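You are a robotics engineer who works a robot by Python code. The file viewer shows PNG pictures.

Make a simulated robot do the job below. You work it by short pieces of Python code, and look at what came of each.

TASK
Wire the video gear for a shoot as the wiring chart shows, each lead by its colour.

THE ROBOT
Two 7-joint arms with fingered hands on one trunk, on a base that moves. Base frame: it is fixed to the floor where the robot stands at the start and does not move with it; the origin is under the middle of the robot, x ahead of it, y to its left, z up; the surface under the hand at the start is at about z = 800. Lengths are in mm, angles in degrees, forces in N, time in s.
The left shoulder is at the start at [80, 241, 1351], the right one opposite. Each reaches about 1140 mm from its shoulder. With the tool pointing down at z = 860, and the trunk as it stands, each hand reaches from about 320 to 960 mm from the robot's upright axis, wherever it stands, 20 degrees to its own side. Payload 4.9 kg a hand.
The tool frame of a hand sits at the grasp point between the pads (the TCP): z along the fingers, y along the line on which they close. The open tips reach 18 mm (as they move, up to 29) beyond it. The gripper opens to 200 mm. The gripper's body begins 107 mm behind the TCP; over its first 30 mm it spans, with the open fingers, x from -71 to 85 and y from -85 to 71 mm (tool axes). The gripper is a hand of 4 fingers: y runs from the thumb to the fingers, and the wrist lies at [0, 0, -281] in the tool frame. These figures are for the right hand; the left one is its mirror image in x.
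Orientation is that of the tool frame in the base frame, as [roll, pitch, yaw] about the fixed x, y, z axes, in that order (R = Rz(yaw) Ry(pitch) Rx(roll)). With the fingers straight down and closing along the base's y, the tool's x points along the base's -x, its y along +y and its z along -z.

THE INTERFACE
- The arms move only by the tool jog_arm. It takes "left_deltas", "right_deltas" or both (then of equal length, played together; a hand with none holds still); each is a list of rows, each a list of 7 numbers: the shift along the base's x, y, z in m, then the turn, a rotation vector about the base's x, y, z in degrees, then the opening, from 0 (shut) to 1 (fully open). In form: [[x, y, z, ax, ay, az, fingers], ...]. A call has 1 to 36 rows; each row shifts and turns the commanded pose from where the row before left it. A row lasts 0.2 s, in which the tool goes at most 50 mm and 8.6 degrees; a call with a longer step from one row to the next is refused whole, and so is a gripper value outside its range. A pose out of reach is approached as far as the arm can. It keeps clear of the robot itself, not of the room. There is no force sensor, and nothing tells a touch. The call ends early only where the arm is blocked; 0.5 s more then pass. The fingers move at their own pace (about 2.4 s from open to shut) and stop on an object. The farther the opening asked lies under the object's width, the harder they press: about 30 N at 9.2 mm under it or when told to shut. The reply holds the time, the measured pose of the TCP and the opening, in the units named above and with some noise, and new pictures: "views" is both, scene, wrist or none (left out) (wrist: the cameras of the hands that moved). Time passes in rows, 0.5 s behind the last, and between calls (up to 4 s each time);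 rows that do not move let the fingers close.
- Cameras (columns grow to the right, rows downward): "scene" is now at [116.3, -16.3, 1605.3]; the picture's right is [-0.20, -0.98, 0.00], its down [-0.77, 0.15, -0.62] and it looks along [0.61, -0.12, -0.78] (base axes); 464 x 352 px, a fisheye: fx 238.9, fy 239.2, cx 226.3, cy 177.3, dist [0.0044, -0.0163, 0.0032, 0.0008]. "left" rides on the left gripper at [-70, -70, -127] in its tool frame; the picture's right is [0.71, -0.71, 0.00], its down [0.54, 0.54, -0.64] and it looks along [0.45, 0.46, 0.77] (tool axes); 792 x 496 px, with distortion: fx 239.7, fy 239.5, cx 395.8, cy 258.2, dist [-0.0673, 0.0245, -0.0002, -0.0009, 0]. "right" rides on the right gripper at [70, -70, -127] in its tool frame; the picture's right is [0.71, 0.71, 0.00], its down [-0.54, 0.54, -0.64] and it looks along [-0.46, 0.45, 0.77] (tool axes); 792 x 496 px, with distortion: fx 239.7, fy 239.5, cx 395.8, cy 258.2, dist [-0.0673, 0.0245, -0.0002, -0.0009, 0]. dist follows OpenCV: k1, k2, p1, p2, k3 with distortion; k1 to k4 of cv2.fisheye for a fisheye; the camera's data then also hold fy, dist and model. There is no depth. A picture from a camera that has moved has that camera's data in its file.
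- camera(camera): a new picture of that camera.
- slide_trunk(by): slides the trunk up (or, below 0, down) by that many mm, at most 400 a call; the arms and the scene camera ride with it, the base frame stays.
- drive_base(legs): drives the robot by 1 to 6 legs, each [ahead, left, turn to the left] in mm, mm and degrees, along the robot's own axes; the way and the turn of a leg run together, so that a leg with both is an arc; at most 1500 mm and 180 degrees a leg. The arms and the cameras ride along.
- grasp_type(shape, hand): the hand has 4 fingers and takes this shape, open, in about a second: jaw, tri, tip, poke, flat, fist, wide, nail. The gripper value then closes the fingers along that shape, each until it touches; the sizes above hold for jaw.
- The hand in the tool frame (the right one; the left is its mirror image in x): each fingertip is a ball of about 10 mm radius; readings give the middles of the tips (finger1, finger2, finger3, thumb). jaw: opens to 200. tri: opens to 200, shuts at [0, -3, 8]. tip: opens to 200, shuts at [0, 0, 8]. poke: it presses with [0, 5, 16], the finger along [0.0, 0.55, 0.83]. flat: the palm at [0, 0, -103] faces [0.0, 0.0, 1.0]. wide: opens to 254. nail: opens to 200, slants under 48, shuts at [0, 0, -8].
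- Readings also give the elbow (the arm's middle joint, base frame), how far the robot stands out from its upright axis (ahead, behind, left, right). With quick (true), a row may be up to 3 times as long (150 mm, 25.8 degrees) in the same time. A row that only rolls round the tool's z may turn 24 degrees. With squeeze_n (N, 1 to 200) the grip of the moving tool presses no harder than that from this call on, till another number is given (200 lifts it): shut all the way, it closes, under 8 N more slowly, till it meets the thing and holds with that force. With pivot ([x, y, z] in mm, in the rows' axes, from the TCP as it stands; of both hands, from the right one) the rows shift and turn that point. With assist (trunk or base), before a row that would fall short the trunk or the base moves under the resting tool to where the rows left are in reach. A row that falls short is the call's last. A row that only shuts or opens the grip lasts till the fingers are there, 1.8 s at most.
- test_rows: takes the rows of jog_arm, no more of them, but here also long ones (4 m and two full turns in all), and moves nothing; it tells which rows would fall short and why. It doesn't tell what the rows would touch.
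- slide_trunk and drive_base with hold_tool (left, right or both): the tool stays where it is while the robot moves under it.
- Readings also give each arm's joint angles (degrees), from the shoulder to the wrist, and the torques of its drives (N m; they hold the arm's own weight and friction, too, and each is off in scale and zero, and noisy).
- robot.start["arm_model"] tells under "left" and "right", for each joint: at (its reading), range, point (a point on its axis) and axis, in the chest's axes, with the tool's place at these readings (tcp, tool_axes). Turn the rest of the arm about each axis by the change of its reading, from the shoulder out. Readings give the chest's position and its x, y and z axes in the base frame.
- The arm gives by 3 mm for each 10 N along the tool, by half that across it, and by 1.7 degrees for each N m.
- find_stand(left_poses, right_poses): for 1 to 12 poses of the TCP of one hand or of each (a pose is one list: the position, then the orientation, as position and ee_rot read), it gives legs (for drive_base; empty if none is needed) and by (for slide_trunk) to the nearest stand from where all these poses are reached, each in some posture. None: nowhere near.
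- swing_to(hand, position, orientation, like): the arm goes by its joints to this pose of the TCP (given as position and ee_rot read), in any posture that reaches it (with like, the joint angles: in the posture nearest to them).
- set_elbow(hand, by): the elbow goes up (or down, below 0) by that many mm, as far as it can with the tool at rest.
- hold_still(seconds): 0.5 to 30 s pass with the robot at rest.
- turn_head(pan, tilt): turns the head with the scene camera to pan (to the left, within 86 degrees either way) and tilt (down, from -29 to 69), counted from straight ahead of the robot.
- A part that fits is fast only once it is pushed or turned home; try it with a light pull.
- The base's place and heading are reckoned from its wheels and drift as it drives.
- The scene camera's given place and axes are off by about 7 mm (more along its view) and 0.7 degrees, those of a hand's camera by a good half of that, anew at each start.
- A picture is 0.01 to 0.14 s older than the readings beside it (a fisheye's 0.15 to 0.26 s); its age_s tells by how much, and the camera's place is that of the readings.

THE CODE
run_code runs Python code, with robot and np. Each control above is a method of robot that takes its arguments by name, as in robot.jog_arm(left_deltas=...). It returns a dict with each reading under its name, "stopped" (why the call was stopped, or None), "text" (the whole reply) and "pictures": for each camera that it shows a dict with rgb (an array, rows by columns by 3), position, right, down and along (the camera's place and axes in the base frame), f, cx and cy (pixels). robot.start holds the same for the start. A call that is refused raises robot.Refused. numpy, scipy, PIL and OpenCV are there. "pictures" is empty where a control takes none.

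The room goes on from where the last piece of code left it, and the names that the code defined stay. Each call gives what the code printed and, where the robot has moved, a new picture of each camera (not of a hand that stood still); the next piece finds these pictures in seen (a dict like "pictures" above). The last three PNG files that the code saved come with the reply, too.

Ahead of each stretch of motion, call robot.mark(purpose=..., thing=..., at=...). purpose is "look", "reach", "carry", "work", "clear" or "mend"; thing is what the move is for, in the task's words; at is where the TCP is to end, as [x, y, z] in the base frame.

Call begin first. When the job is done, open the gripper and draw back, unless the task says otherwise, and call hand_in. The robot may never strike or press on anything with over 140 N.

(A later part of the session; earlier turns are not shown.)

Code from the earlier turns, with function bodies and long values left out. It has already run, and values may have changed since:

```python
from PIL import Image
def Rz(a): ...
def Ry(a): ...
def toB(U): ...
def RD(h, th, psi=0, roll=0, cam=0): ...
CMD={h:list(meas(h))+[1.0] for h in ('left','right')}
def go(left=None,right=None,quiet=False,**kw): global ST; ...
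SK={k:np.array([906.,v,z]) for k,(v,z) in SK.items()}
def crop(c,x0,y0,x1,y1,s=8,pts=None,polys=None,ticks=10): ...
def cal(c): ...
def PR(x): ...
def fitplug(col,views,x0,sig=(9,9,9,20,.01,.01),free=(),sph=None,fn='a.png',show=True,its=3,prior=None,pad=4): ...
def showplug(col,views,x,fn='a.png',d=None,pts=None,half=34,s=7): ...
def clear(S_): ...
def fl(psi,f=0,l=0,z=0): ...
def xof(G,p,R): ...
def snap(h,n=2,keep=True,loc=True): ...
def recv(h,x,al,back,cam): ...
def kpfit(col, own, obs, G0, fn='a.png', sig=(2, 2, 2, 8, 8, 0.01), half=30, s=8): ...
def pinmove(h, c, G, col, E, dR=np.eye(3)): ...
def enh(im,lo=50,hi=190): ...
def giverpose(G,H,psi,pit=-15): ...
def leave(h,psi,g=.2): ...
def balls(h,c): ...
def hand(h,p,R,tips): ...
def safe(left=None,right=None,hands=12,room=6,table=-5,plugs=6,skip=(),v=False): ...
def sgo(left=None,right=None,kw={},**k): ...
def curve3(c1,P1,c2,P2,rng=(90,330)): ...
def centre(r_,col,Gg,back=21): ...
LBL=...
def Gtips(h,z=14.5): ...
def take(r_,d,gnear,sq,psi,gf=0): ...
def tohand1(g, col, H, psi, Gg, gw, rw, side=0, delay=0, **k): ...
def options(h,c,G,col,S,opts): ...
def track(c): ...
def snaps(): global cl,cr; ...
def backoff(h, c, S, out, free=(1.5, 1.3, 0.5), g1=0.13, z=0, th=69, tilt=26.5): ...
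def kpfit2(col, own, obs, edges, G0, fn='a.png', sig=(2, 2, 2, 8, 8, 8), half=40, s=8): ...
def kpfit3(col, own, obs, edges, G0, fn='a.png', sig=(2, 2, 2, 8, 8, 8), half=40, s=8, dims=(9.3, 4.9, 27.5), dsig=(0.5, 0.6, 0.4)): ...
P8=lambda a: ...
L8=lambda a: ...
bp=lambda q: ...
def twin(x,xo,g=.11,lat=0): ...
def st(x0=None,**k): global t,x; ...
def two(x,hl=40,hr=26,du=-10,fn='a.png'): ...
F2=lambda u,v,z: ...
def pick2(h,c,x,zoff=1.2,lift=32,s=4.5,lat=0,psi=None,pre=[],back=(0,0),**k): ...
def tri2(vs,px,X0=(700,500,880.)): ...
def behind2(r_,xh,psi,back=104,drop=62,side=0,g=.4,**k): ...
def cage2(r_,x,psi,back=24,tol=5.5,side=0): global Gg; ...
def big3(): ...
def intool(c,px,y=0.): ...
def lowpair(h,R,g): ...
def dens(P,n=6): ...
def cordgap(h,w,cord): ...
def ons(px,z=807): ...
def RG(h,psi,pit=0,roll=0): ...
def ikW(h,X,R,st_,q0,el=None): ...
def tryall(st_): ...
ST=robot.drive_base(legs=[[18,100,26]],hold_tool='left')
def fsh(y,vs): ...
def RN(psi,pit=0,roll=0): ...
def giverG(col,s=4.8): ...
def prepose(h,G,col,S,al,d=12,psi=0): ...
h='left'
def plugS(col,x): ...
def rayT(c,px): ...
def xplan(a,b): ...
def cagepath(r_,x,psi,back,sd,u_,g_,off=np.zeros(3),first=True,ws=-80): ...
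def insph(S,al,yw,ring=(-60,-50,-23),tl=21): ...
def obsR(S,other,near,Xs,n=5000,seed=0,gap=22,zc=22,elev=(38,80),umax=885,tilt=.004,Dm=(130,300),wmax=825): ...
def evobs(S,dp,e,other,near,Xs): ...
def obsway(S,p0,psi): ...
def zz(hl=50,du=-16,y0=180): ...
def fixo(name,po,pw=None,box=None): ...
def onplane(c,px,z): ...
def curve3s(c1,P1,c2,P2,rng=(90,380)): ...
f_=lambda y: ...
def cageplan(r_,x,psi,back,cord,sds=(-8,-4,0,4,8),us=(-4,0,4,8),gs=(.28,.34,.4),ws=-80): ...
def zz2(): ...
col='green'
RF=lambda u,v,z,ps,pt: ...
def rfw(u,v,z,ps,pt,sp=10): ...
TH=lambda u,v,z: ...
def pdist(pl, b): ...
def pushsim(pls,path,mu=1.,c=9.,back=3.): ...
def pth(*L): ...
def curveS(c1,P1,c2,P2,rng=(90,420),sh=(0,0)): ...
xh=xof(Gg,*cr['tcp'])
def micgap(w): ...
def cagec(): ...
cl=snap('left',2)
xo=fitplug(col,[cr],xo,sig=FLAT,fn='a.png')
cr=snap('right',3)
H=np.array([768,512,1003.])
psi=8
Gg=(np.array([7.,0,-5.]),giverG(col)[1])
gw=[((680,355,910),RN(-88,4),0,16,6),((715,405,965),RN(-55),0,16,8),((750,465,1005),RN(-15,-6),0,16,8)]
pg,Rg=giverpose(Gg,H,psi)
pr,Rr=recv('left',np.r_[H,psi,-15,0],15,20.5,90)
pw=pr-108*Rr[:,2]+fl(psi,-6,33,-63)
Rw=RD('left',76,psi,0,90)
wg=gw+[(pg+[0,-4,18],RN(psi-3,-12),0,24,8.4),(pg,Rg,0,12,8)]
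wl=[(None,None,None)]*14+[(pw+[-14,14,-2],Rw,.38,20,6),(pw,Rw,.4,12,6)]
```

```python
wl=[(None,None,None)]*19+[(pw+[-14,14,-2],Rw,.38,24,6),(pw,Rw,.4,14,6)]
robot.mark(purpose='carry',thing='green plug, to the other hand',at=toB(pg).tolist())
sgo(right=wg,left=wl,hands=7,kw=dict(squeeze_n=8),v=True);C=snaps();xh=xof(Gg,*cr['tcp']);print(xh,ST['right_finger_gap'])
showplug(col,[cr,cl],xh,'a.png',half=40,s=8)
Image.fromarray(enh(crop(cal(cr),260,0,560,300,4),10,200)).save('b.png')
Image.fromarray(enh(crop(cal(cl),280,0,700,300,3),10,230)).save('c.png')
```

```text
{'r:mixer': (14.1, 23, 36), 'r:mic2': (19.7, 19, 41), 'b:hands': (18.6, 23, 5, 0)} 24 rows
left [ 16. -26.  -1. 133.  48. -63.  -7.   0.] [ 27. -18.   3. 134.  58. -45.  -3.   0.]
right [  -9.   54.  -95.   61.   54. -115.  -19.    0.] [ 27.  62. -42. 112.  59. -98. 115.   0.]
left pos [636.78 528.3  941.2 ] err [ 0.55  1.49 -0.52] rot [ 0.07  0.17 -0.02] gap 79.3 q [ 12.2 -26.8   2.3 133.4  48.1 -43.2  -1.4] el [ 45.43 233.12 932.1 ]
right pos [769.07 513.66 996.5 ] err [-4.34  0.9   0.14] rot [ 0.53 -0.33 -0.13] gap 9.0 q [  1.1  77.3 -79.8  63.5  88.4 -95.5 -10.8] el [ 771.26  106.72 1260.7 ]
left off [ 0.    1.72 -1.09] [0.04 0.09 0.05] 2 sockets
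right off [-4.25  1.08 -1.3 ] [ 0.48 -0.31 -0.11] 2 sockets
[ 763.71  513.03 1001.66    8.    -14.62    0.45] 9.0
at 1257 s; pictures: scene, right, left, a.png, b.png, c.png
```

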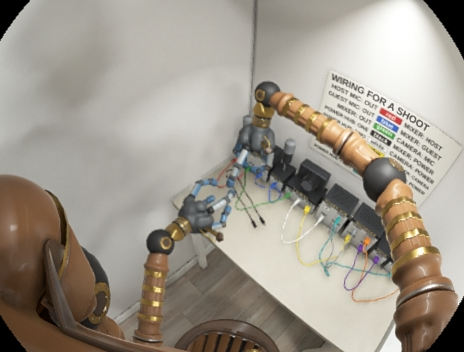

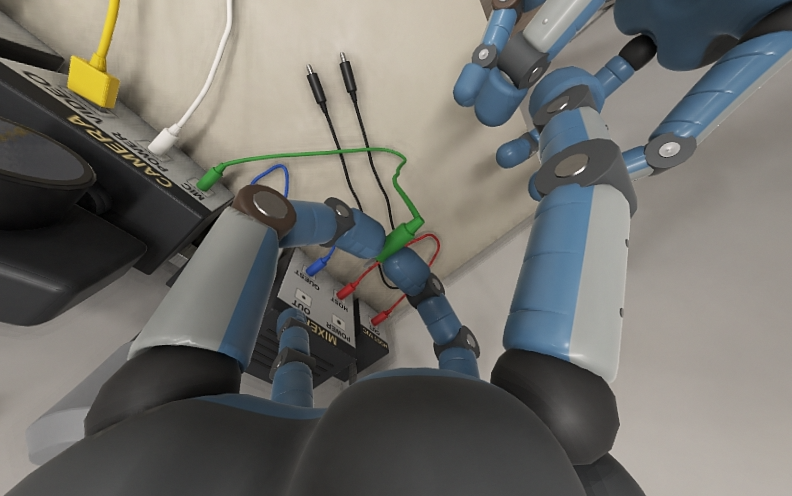

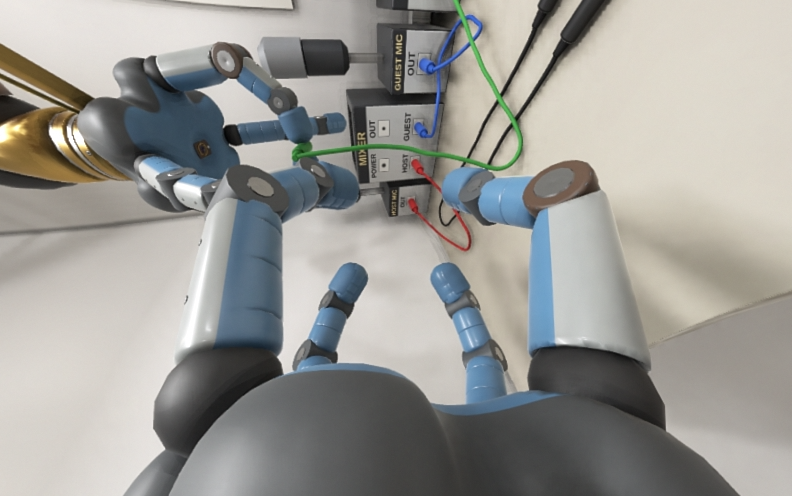

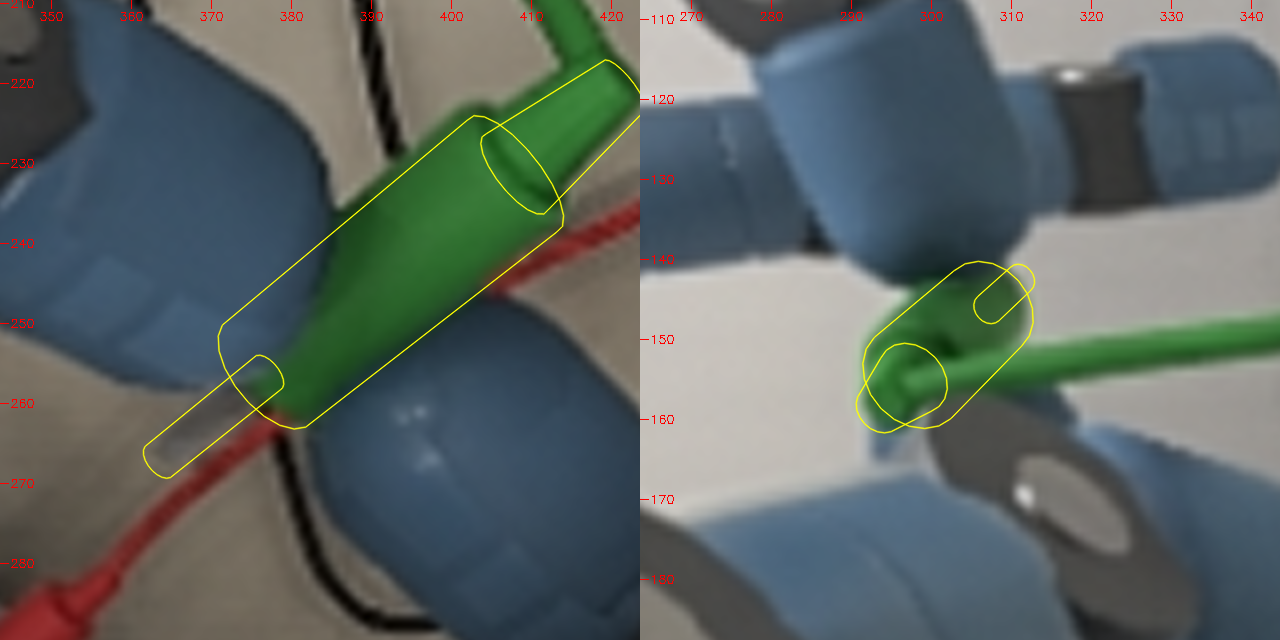

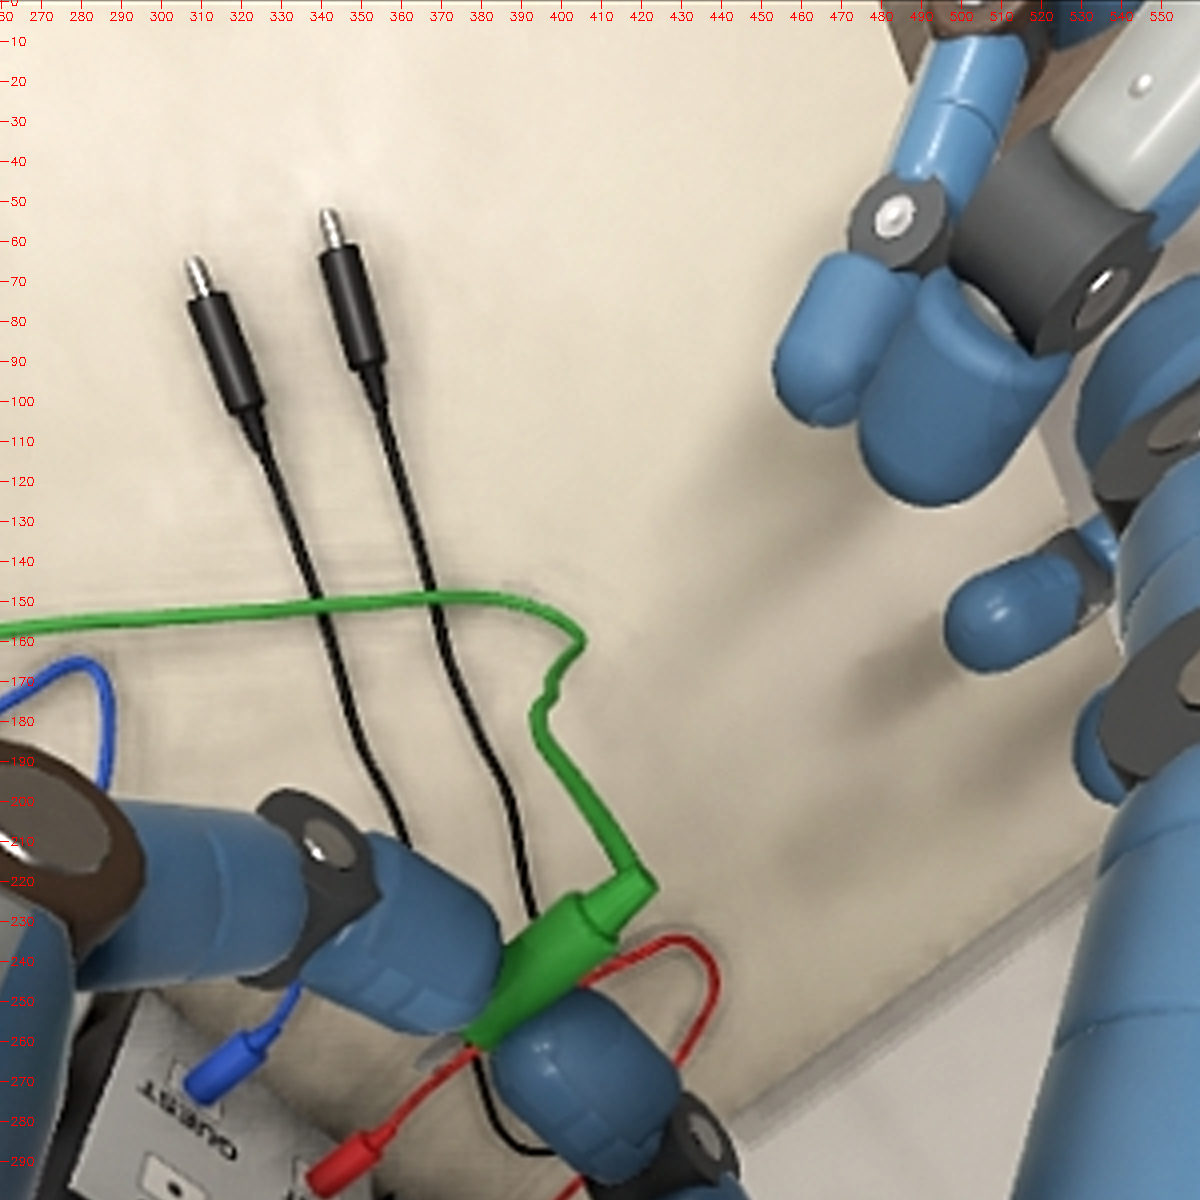

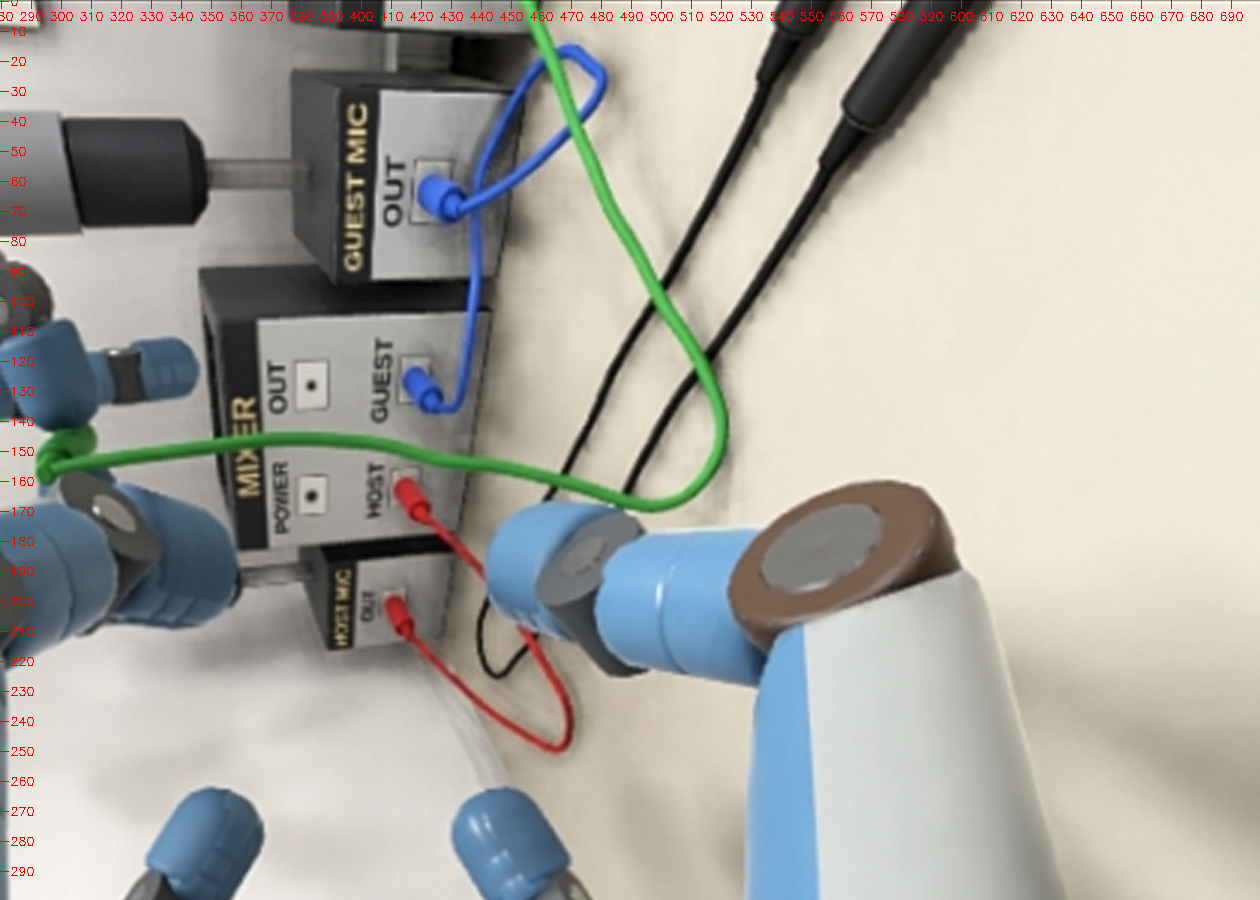

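```python
PRr=[(415,213),(411,206),(405,197),(399,189),(394.5,180),(397.5,172),(402,164),(404.5,158),(394,151.5),(375,149)]
PLl=[(297,155.5),(320,153),(350,149),(380,146),(405,148),(425,152),(450,156),(475,162),(497,168),(512,161),(520,143),(515,125),(500,98)]
Y=curve3(cr,PRr,cl,PLl,rng=(90,380));print(np.c_[(Y[:,:3]-xh[:3])@Rz(psi),Y[:,3]].round(1))
obs=[(cr,(-28,0,0),(407.5,229.5),.6),(cr,(-39,0,0),(421,218.8),.6),(cr,(0,0,0),(378,255.7),1.),(cr,(13.5,0,0),(363.5,266.3),1.),(cl,(-39,0,0),(295,157.3),.8),(cl,(-28,0,0),(298,153),1.),(cl,(0,0,0),(305,146.5),1.2)]
x,Gg=kpfit(col,cr,obs,Gg,sig=(3,1.5,2.5,8,12,.01),half=40,s=8,fn='b.png');print((balls('right',cr)[[1,3]]-x[:3])@PR(x))
```

```text
[[ -24.1   -2.6   -1.9    0.2]
 [ -24.9   -2.7  -14.     0.2]
 [ -25.6   -3.6  -31.5    0.2]
 [ -26.    -4.6  -51.4    0.1]
 [ -27.8   -3.8  -81.     0.1]
 [ -34.8   -0.8 -103.1    0. ]
 [ -43.2   -1.8 -106.8    0.1]
 [ -51.3    5.6 -144.7    0. ]
 [ -50.5    1.8 -192.9    0.2]
 [ -36.   -17.6 -196.6    0.1]]
res [-0.01  0.1  -0.06 -0.32 -0.39  0.03  0.09  0.25 -0.32  0.3   0.03  0.41  0.46 -0.21] plug [ 763.44  512.48 1001.53    8.51  -12.63    0.45] 
 in hand: centre [ 7.3  -0.51 -4.79] axis [-99.94   0.9   -3.46] pin end [-20.68  -0.26  -5.76] | pin at [790.46 516.52 995.41]
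[[  7.49  13.54   4.59]
 [  7.19 -12.66   2.94]]
at 1257 s; pictures: b.png
```

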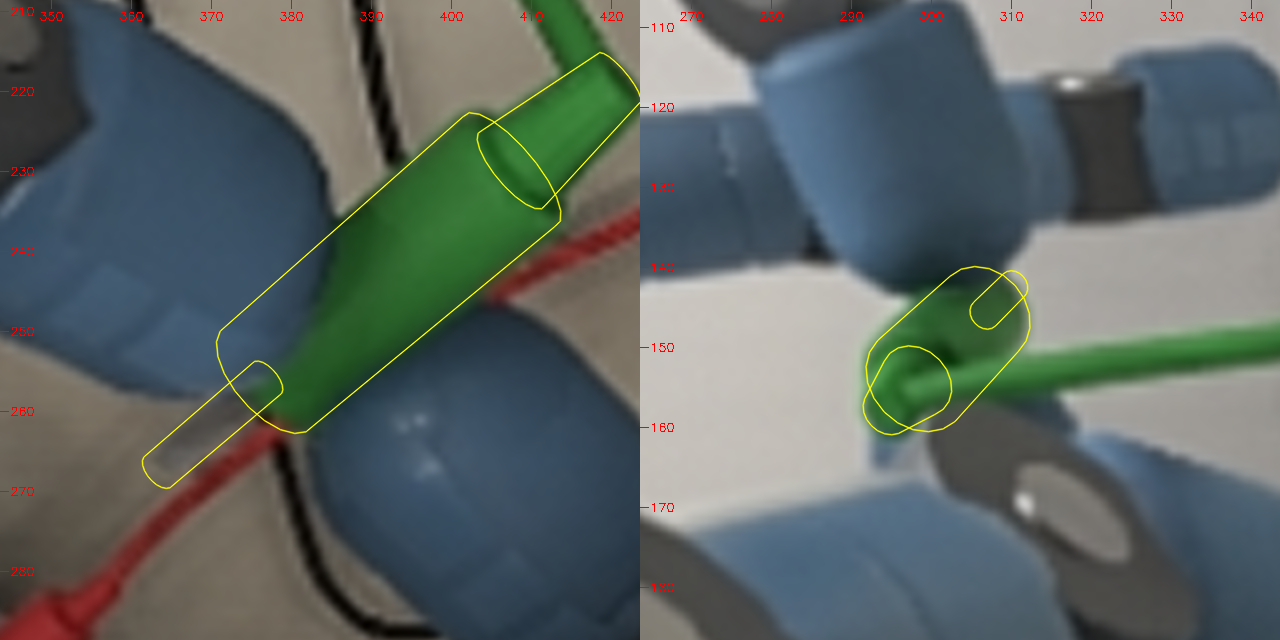

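```python
CORD=dens(np.r_[[x[:3]-25*PR(x)[:,0]],Y[[0,1,2,3,4,5,7,8,9],:3]])
best=cageplan('left',x,psi,25,CORD,sds=(-4,0,4),us=(-8,-4,0,4),gs=(.28,.34,.4),ws=33)
o_=-cl['off']*[.5,.7,.5]-Rz(psi)[:,0]*.3;w=cagepath('left',x,psi,24.7,0,0,.34,o_,first=True,ws=33)[1:];w=[(w[0][0]+fl(psi,-5,10,-16),RD('left',79,psi,0,90),.38,22)]+w;cg=cordgap('left',w,CORD);print(cg)
assert min(c_[0] for c_ in cg)>=4
robot.mark(purpose='reach',thing='green plug, from the other hand',at=toB(w[-1][0]).tolist())
sgo(left=w,hands=-3,kw=dict(quiet=True));d=centre('left',col,Gg,24.7);print(d,ST['right_finger_gap'])
```

```text
[(5, 5, -4, -4, 0, 0.4), (5, 5, -4, -4, 0, 0.34), (5, 5, -4, -4, 0, 0.28), (5, 5, -8, -4, 4, 0.4), (5, 5, -8, -4, 4, 0.34), (5, 5, -8, -4, 4, 0.28), (5, 5, -8, -4, -4, 0.4), (5, 5, -8, -4, -4, 0.34)]
[(73, 73, 0), (78, 78, 0), (77, 77, 18), (66, 66, 18), (56, 56, 54), (44, 44, 54), (36, 36, 54), (30, 30, 54), (25, 25, 54), (20, 20, 54), (11, 11, 54), (9, 9, 54), (8, 8, 54), (5, 5, 54), (7, 7, 54), (9, 9, 54)]
{'b:hands': (7.3, 15, 54, 57)} 16 rows
left off [ 0.24  2.04 -2.72] [-0.08  0.27  0.26] 1 sockets
right off [-3.49  1.05 -1.24] [ 0.47 -0.26 -0.11] 2 sockets
ring error [-2.31  0.93  0.69] [[-20.3, -0.2, 4.9], [0.2, 20.6, 5.6], [20.1, -0.1, 4.9], [-0.1, -21.9, 5.7]]
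[ 0.83 -0.86  2.29] 8.3
at 1261 s; pictures: scene, left, a.png
```

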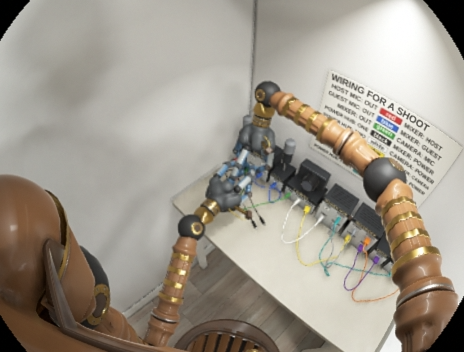

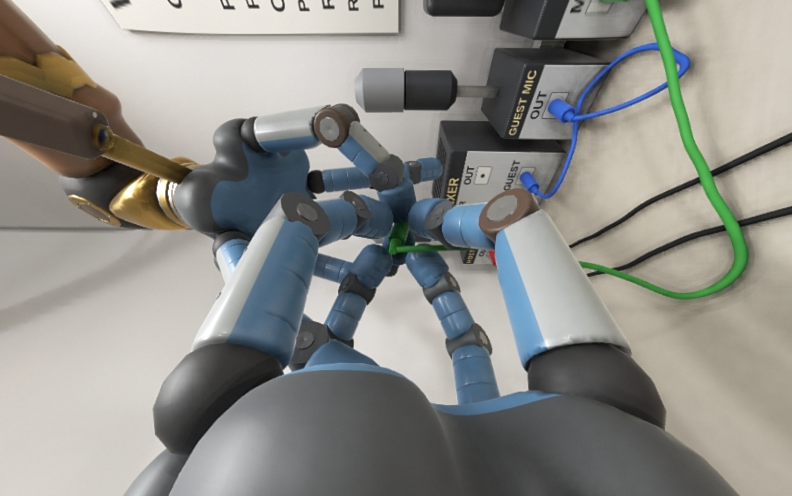

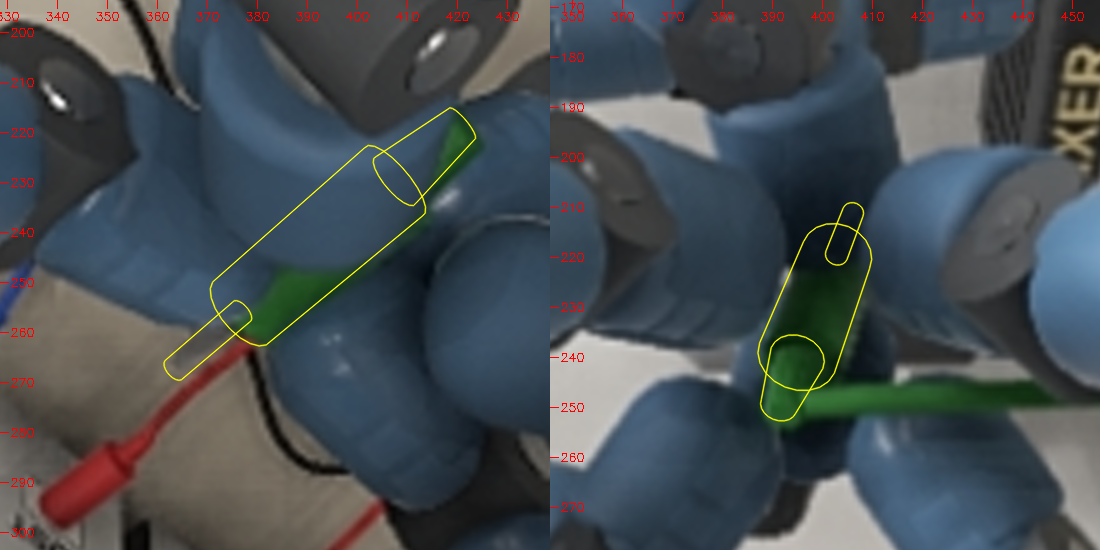

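```python
t=take('left',d+[-.2,.6,-.3],.12,10,psi,0);rr_=np.hypot(t[:,0],t[:,1]);print(rr_)
assert min(rr_[0]+rr_[2],rr_[1]+rr_[3])<32
wl=leave('right',psi);print(micgap(wl));assert min(micgap(wl))>10
robot.mark(purpose='clear',thing=col+' plug, handed over',at=toB(wl[-1][0]).tolist())
go(right=wl,squeeze_n=200);t=np.array(ST['left_fingertips']);print('cage',t.tolist(),np.hypot(t[:,0],t[:,1]));Gc=Gtips('left',19)
cl=snap('left',6);cr=snap('right',4);showplug(col,[cr,cl],xof(Gc,*cl['tcp']),half=40,s=8)
S=Sx=SK['mOUT'];oth=insph(S,12.5,0);near=oth[:len(oth)//3*2];Xs=[S+[-4,0,0],S+[-20,0,4],S+[-32,0,7]]
for dp,e in (((-150,-82,131),(61,28,45)),((-152,-82,124),(61,28,45))): evobs(S,dp,e,oth,near,Xs)
```

```text
cage [[-13.8, 0.3, 8.6], [-0.2, 12.8, 7.9], [14.1, -0.5, 7.9], [0.0, -13.0, 7.5]]
[13.8  12.8  14.11 13.  ]
[43, 36, 34]
right pos [ 807.67  518.69 1049.7 ] err [-3.38  0.64 -1.66] rot [ 0.52 -0.23 -0.13] gap 38.6 q [ -0.8  81.9 -77.6  56.1  90.5 -99.2 -15.6] el [ 767.8   124.58 1295.5 ]
cage [[-12.9, 0.4, 8.9], [-0.2, 12.8, 7.9], [13.2, -0.2, 8.4], [-0.2, -13.2, 9.5]] [12.91 12.8  13.2  13.2 ]
left off [ 0.86  2.62 -3.  ] [-0.12  0.36  0.24] 1 sockets
right off [-3.3   1.37 -1.85] [ 0.55 -0.22 -0.11] 2 sockets
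(-150, -82, 131) (61, 28, 45) px [108.  75.] mm [2.7 1.6 1.7] cam [ -74. -223.  137.] free 21 4 gap 32 (68, 'back') [ 31.  58. -75.  93.  96. -69. -87.] 0.0
(-152, -82, 124) (61, 28, 45) px [106.  85.] mm [2.7 1.5 1.7] cam [ -76. -223.  130.] free 19 4 gap 28 (65, 'lens') [ 31.  57. -75.  93.  95. -69. -87.] 0.0
at 1264 s; pictures: scene, right, left, a.png
```

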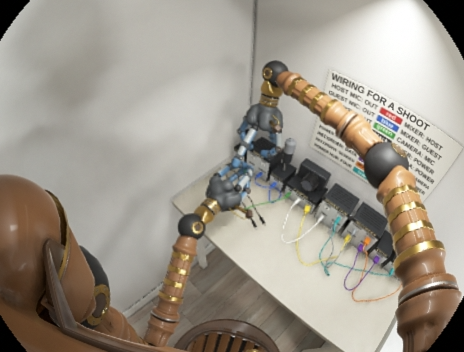

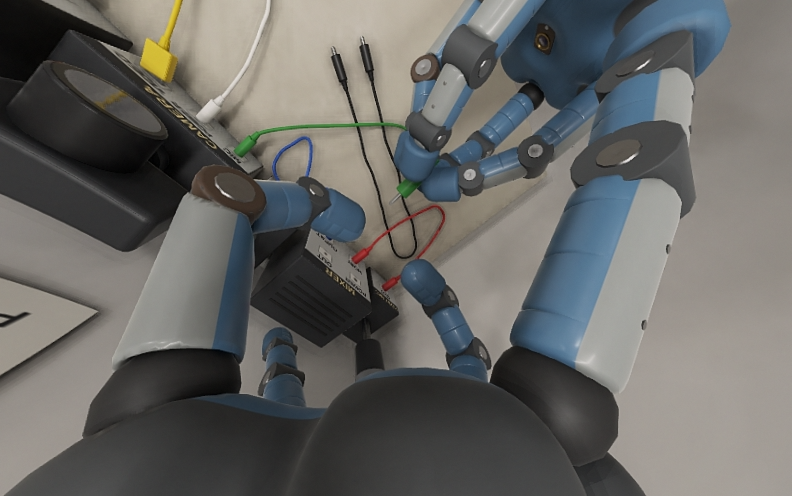

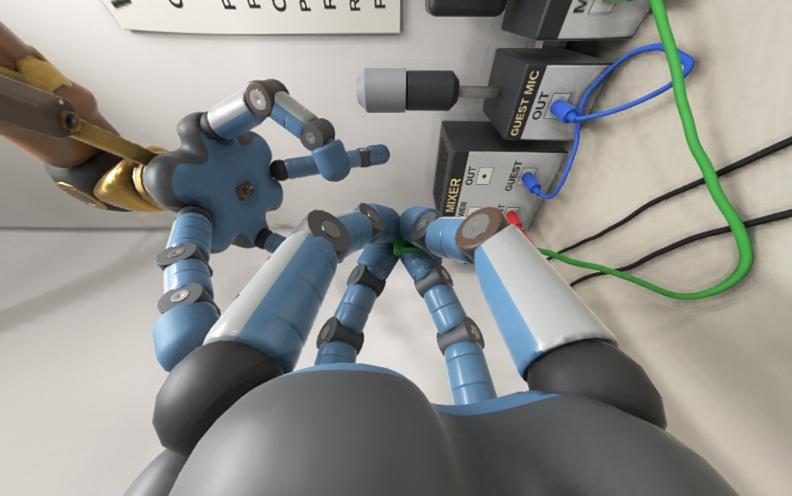

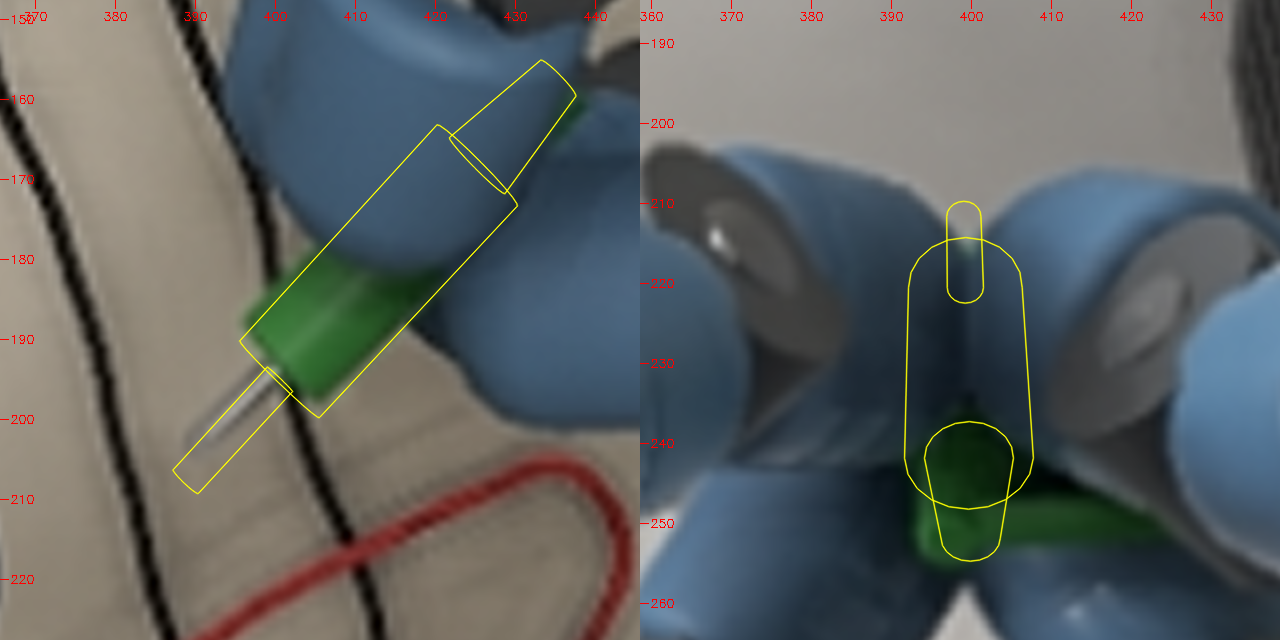

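```python
obs=[(cr,(0,0,0),(400.5,192.8),.7),(cr,(14,0,0),(388.3,204),1.),(cl,(-39,0,0),(397,252),1.),(cl,(-30,0,0),(398.7,244),1.5),(cl,(13,0,0),(404,213),2.5)]
x,G=kpfit(col,cl,obs,Gc,sig=(3,1.5,1.5,8,8,.01),half=40,s=8,fn='a.png');print((balls('left',cl)-x[:3])@PR(x))
EXCL={'mOUT'};p0,R0,_=CMD['right'];gw,ob_=obsway(S,p0,psi);gw=[(p0+[-30,0,22],RN(psi+2,-13),None,17),(p0+[-52,-30,44],RG('right',psi+8,-7),None,26),((755,450,1120),RG('right',26,2,12),None,26)]+gw[2:];print([np.round(w_[0]).tolist() for w_ in gw],micgap(gw))
pe,Re_=pinmove('left',cl,G,col,S+[-10,0,0],Ry(x[4]+1.5)@Rz(-x[3]));print(pe,xof(G,pe+cl['off'],Re_),clear(hand('left',pe,Re_,t))['table'])
wr=[((765,520,975),RD('left',90,6,0,90),None,14,4),((805,540,922),Ry(2)@Rz(1.5)@Re_,None,20,5),(pe+[-14,0,4],Re_,None,18,5),(pe,Re_,None,10,2)]
for k in range(5):
    try: safe(left=wr,right=[(None,None,None)]*(2*k)+gw,room=3,v=True);break
    except RuntimeError as e:
        print(e)
        if 'hands' not in str(e) or k==4: raise
robot.mark(purpose='carry',thing='green lead to '+LBL['mOUT'],at=toB(pe).tolist())
go(left=wr,right=[(None,None,None)]*(2*k)+gw);T0=np.array(ST['left_joint torques']);Gc=G
cr=snap('right',10);cl=snap('left',8);zz2();Image.fromarray(np.vstack([cr['rgb'],cl['rgb']])).resize((1188,1488),Image.BICUBIC).save('a.png')
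```

```text
res [-0.05 -0.09  0.05  0.23  0.    0.09 -0.07 -0.02 -0.05 -0.11] plug [ 764.23  512.88 1002.53    7.93   -6.54   -0.07] 
 in hand: centre [ 0.4  -1.15 17.92] axis [ 7.22 -7.97 99.42] pin end [ 2.42 -3.38 45.75] | pin at [791.78 516.72 999.34]
[[-10.05  -8.36   9.47]
 [-11.11   9.38   9.15]
 [ -8.61   9.67  -9.36]
 [ -7.45  -8.99  -8.95]]
[[781.0, 518.0, 1073.0], [759.0, 488.0, 1095.0], [755, 450, 1120], [755.0, 406.0, 1116.0], [757.0, 424.0, 1066.0], [757.0, 466.0, 1026.0]] [37, 42, 47, 47, 53, 59, 69, 81, 88, 97, 106, 116, 116, 117, 110, 102, 94, 88, 82]
[850.05 546.18 898.  ] [868.85 548.3  895.48  -0.23  -1.12   0.02] (np.float64(23.695229004406087), 75)
{} 19 rows
left [ 10. -15.  -8.  93.  50. -30. -50.   0.] [ 11.  -1.  -5. 123.  97. -28.  -4.   0.]
right [  -1.   82. -103.   56.   84. -104.  -99.    0.] [ 38.  84. -75. 109. 128. -43. -10.   0.]
left pos [850.66 547.92 898.6 ] err [0.61 1.74 0.6 ] rot [0.11 0.29 0.26] gap 5.5 q [  4.7  -1.7  -0.8  94.1  95.8 -28.9 -49. ] el [207.02 342.65 904.1 ]
right pos [ 754.22  465.26 1024.8 ] err [-2.62 -1.11 -0.83] rot [0.26 0.06 0.19] gap 39.3 q [ 30.5  56.  -73.   93.9  93.4 -70.5 -86. ] el [ 766.06 -101.51 1111.7 ]
right off [-3.03 -0.76 -1.32] [0.25 0.01 0.25] 1 sockets
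no sockets
left off [0.39 1.58 0.28] [0.04 0.31 0.22] 0 sockets
socket px [88.09 70.34] [408.32 206.78]
at 1268 s; pictures: scene, right, left, b.png, c.png, a.png
```

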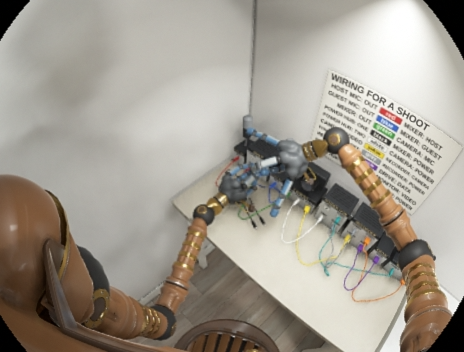

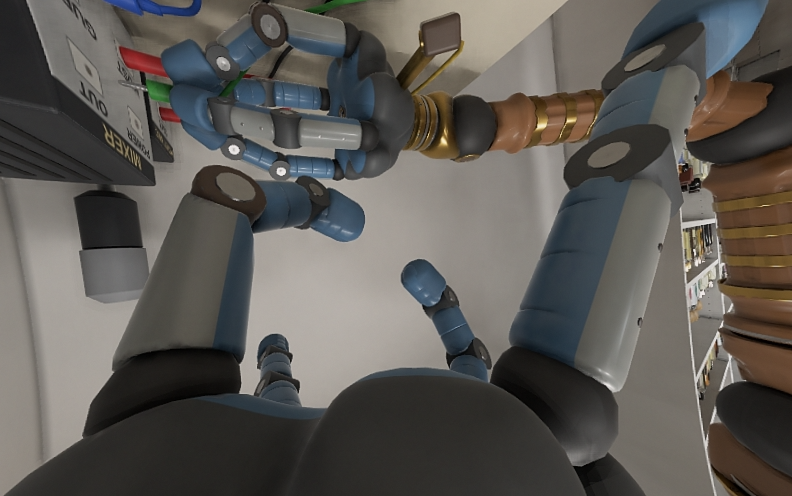

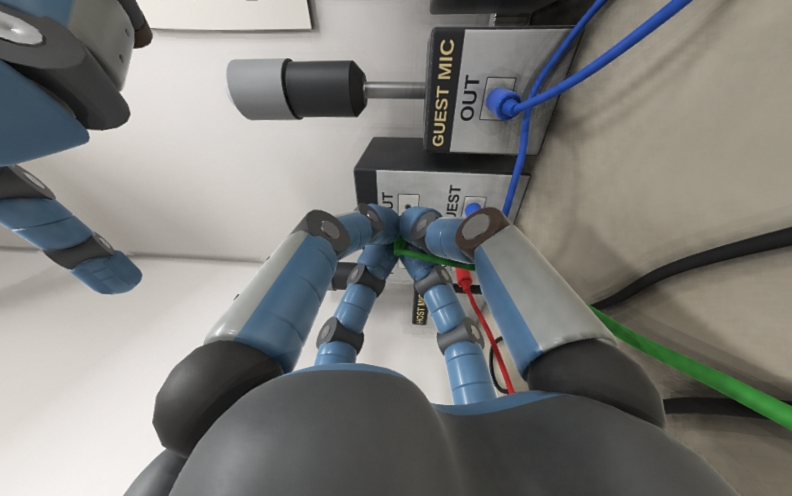

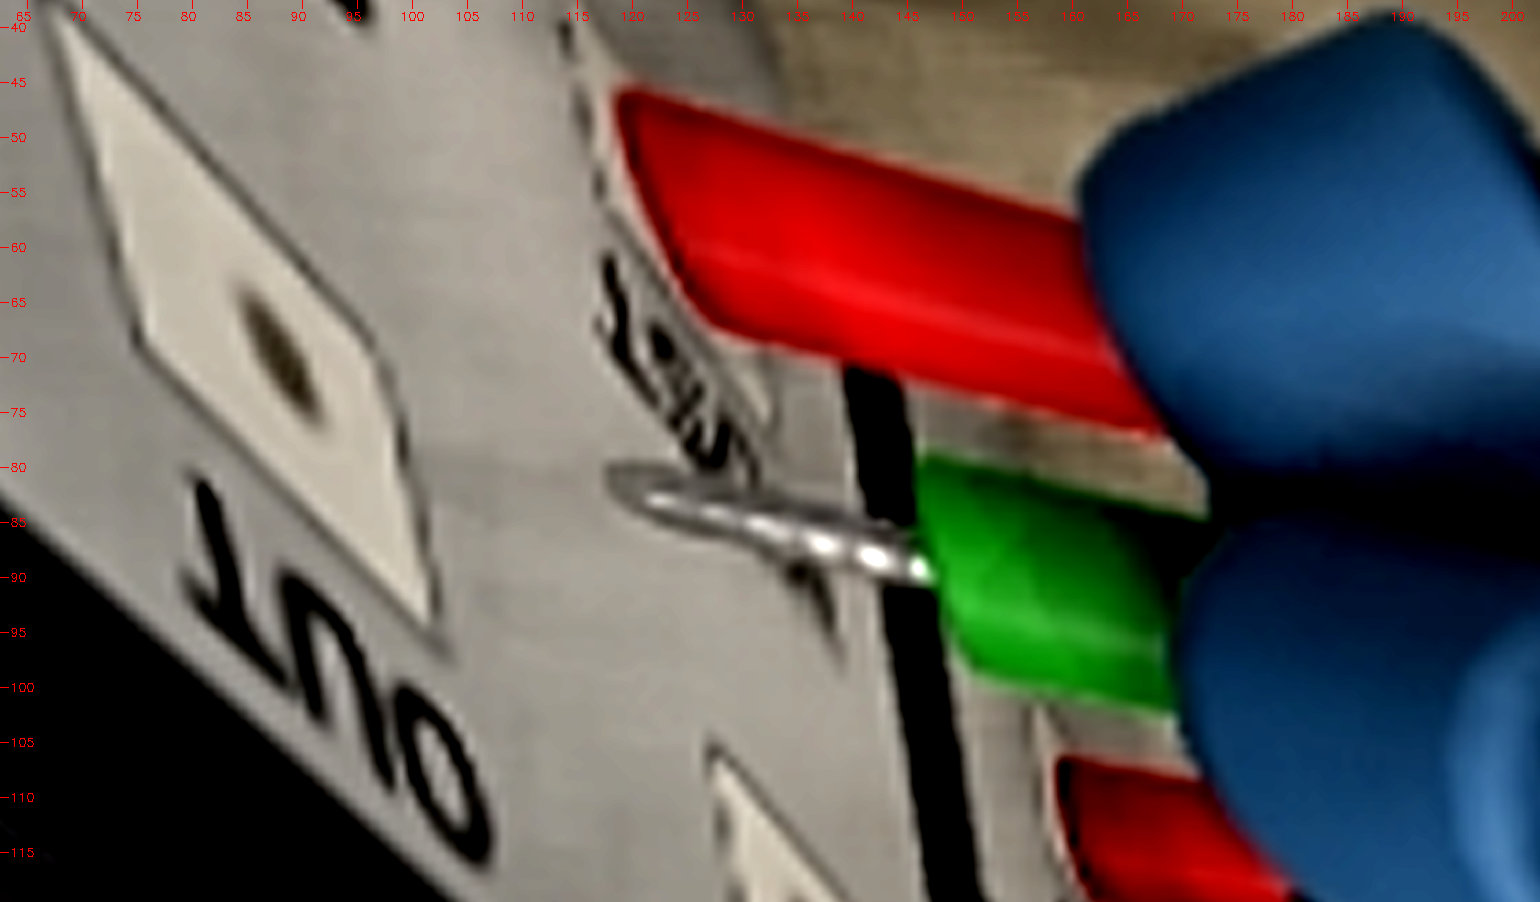

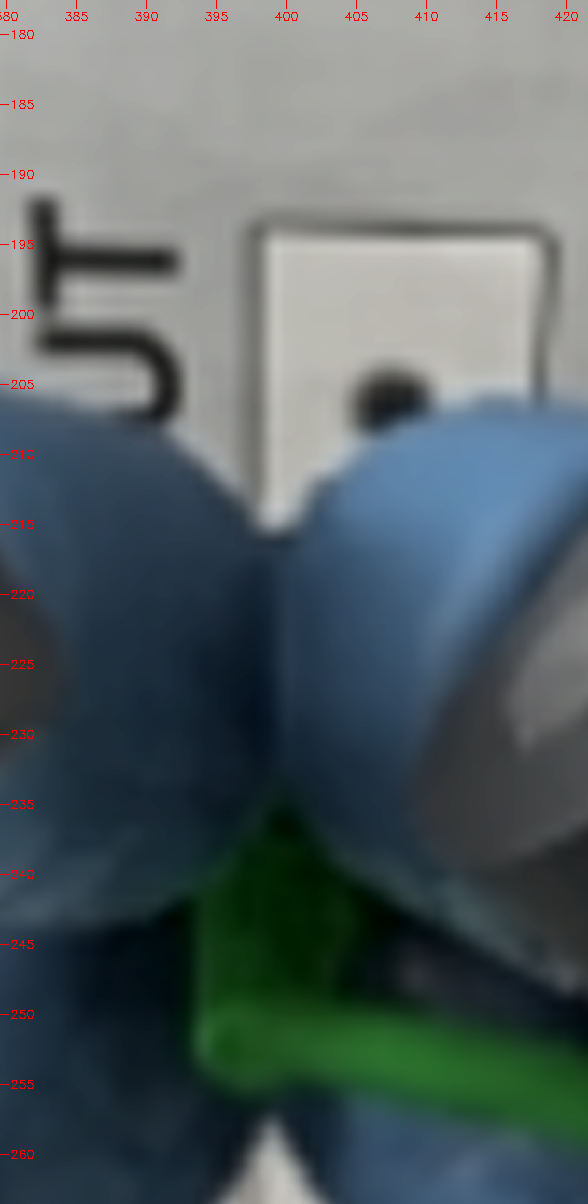

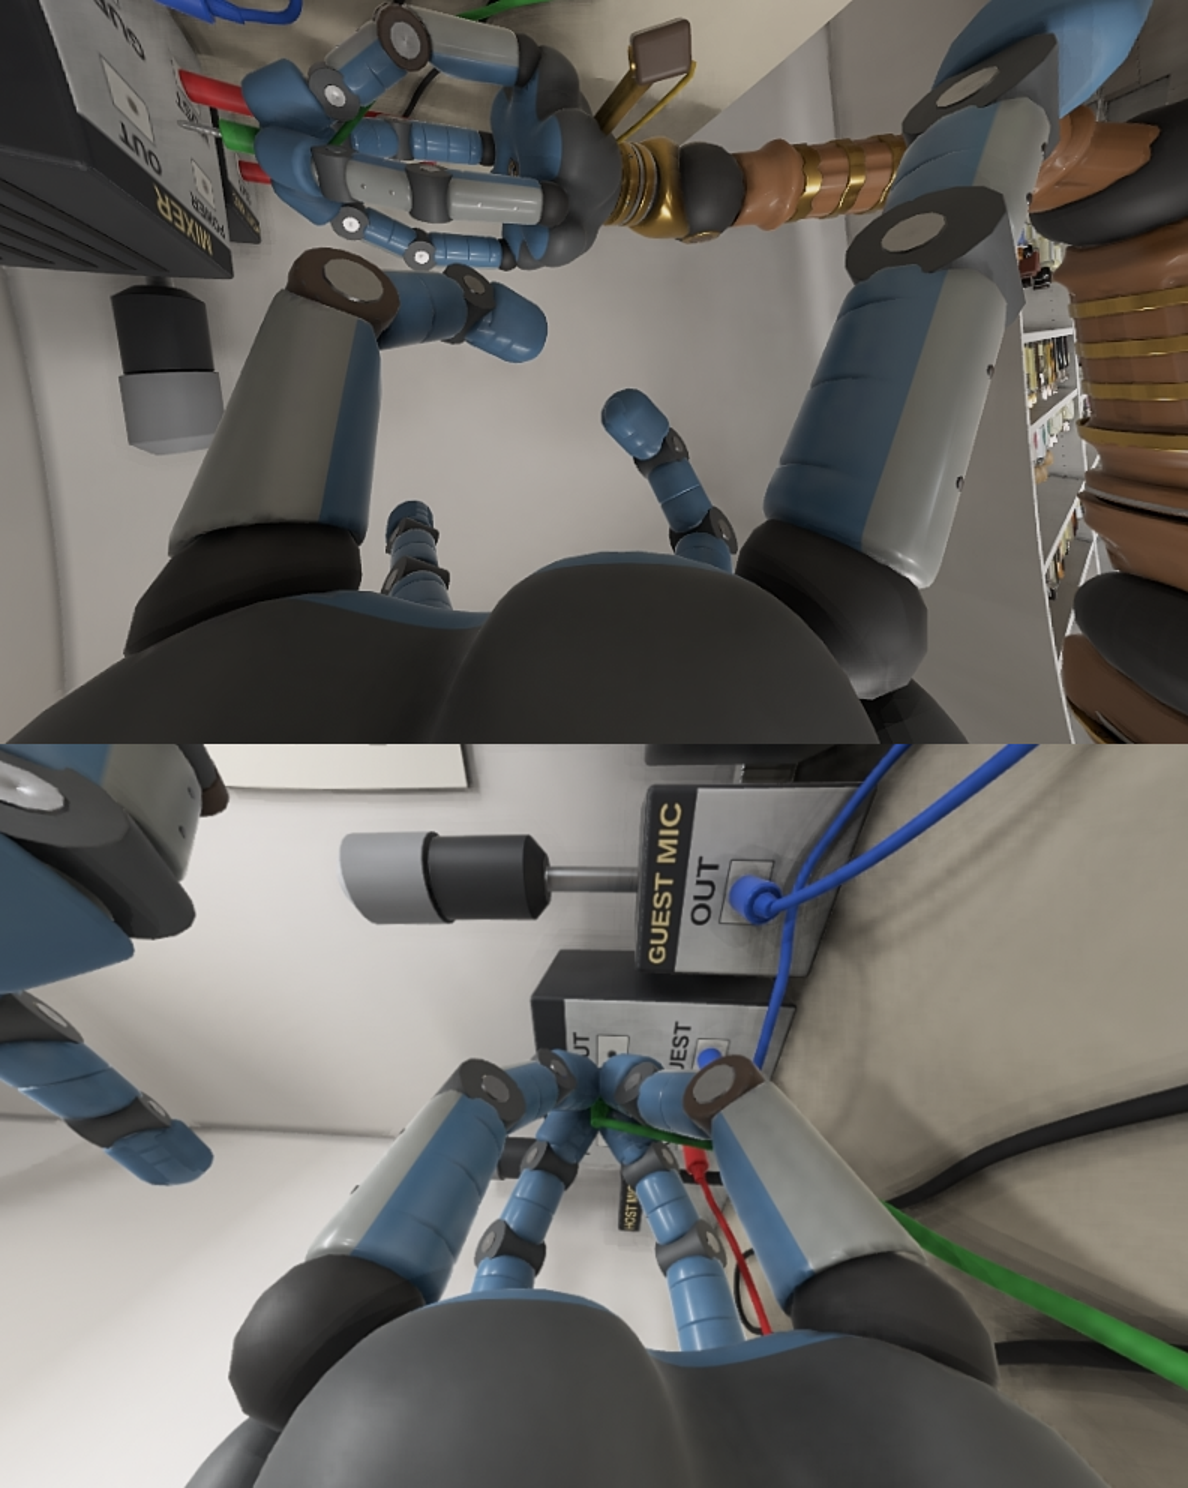

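```python
fixo('mOUT',(88,69.7),(407.6,206.7),box=(72,76,108,118))
obs=[(cr,0,(149,89),np.array([1.,.6])),(cr,14,(117,81.3),np.array([1.2,.7])),(cl,12.5,(404,213),np.array([1.8,2.5])),(cl,-39,(397,252.2),np.array([.6,1.])),(cl,-30,(399.2,243),np.array([.7,3]))]
x,G=kpfit2(col,cl,obs,[(cr,(0,0),(123,82.8),.4),(cr,(0,0),(137,86.2),.4),(cr,(0,0),(156,90.3),.4),(cr,(0,0),(166,92.5),.5)],Gc,sig=(3,2,2,6,8,.01),half=48,s=7,fn='b.png')
print(G[0],G[1][:,0],(balls('left',cl)-x[:3])@PR(x),cagec());options(h,cl,G,col,S,[(0,0,0),(0,0,-1)])
```

```text
off [-2.84 -0.18 -1.28]
off [ 0.38  1.63 -0.32]
res [-0.1 -0.5  0.2 -0.4  0.   0.3  0.2  0.3 -0.9  0.4 -0.8  0.2  0.2  0.3] 
plug [868.28 547.96 897.83   1.12  -1.74   0.06] pin-socket [-10.58   0.14   2.35] +- [0.44 1.36 0.85]
[ 0.98 -0.89 17.8 ] [ 0.09 -0.07  0.99] [[-11.49  -7.25   9.86]
 [-10.9    9.     9.33]
 [ -8.29   9.25  -9.17]
 [ -7.5   -9.43  -8.76]] [-48.   -0.3   3.2]
(0, 0, 0) table 21.0 75 [875.86 547.75 895.59   0.9   -1.42   0.02]
(0, 0, -1) table 15.4 75 [875.85 547.75 895.1    0.9   -0.42   0.  ]
at 1268 s; pictures: b.png
```

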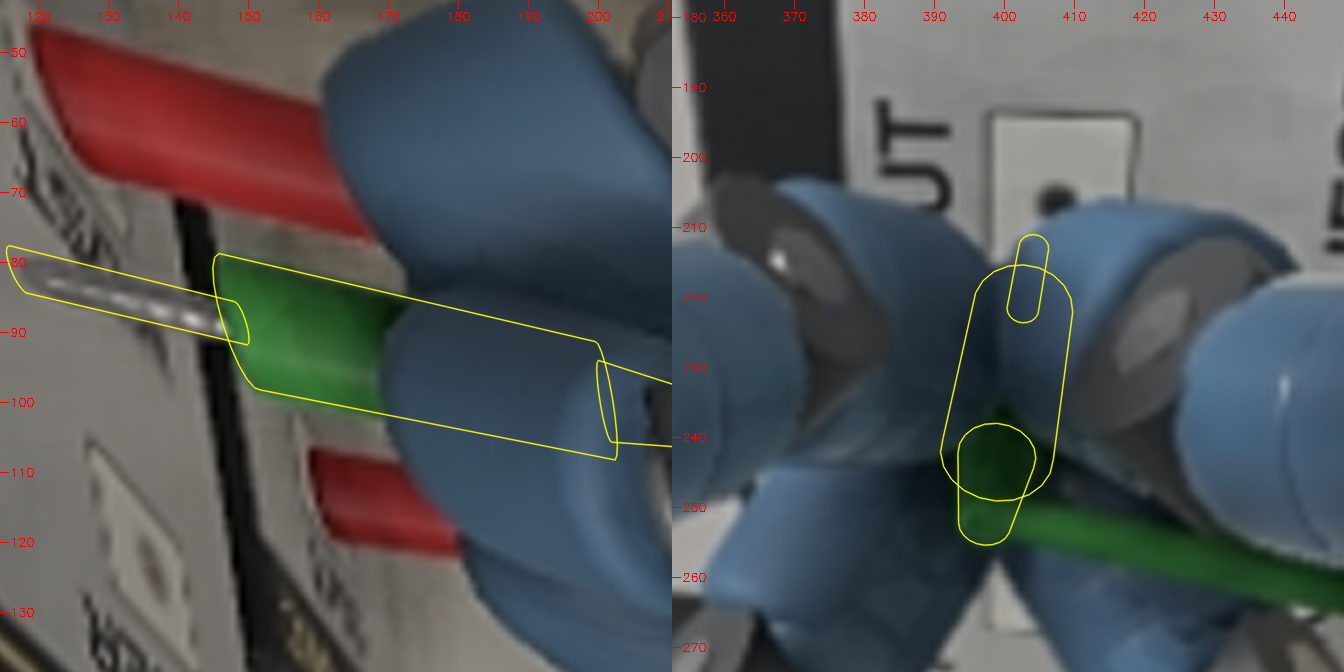

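```python
robot.mark(purpose='work',thing='green plug into '+LBL['mOUT'],at=toB(CMD[h][0]+[25,0,-2]).tolist())
pa,Ra=pinmove(h,cl,G,col,S+[-2.4,-.3,0],Rz(-.7)@Ry(-.7));sgo(left=[(pa,Ra,None,3.5,2.5)],room=2,table=5,kw=dict(quiet=True));st(hl=56,hr=26,du=-14);print(cagec())
```

```text
{'l:table': (17.4, 2, 75)} 3 rows
no sockets
left off [ 0.61  1.37 -0.96] [ 0.01  0.44 -0.1 ] 0 sockets
right off [-2.66 -0.97 -0.81] [0.26 0.05 0.13] 1 sockets
shift [1.65 0.16] off [-2.44 -0.28 -0.79]
pin [-2.2 -0.8 -0.7] ring [-39.7  -0.5   0.3] tilt -5.3 F [-1.3 -0.3 -0.2] r [12.2 12.8 13.2 13.2] table 18.6
[-39.6  -0.6  -0.3]
at 1269 s; pictures: scene, left, a.png
```

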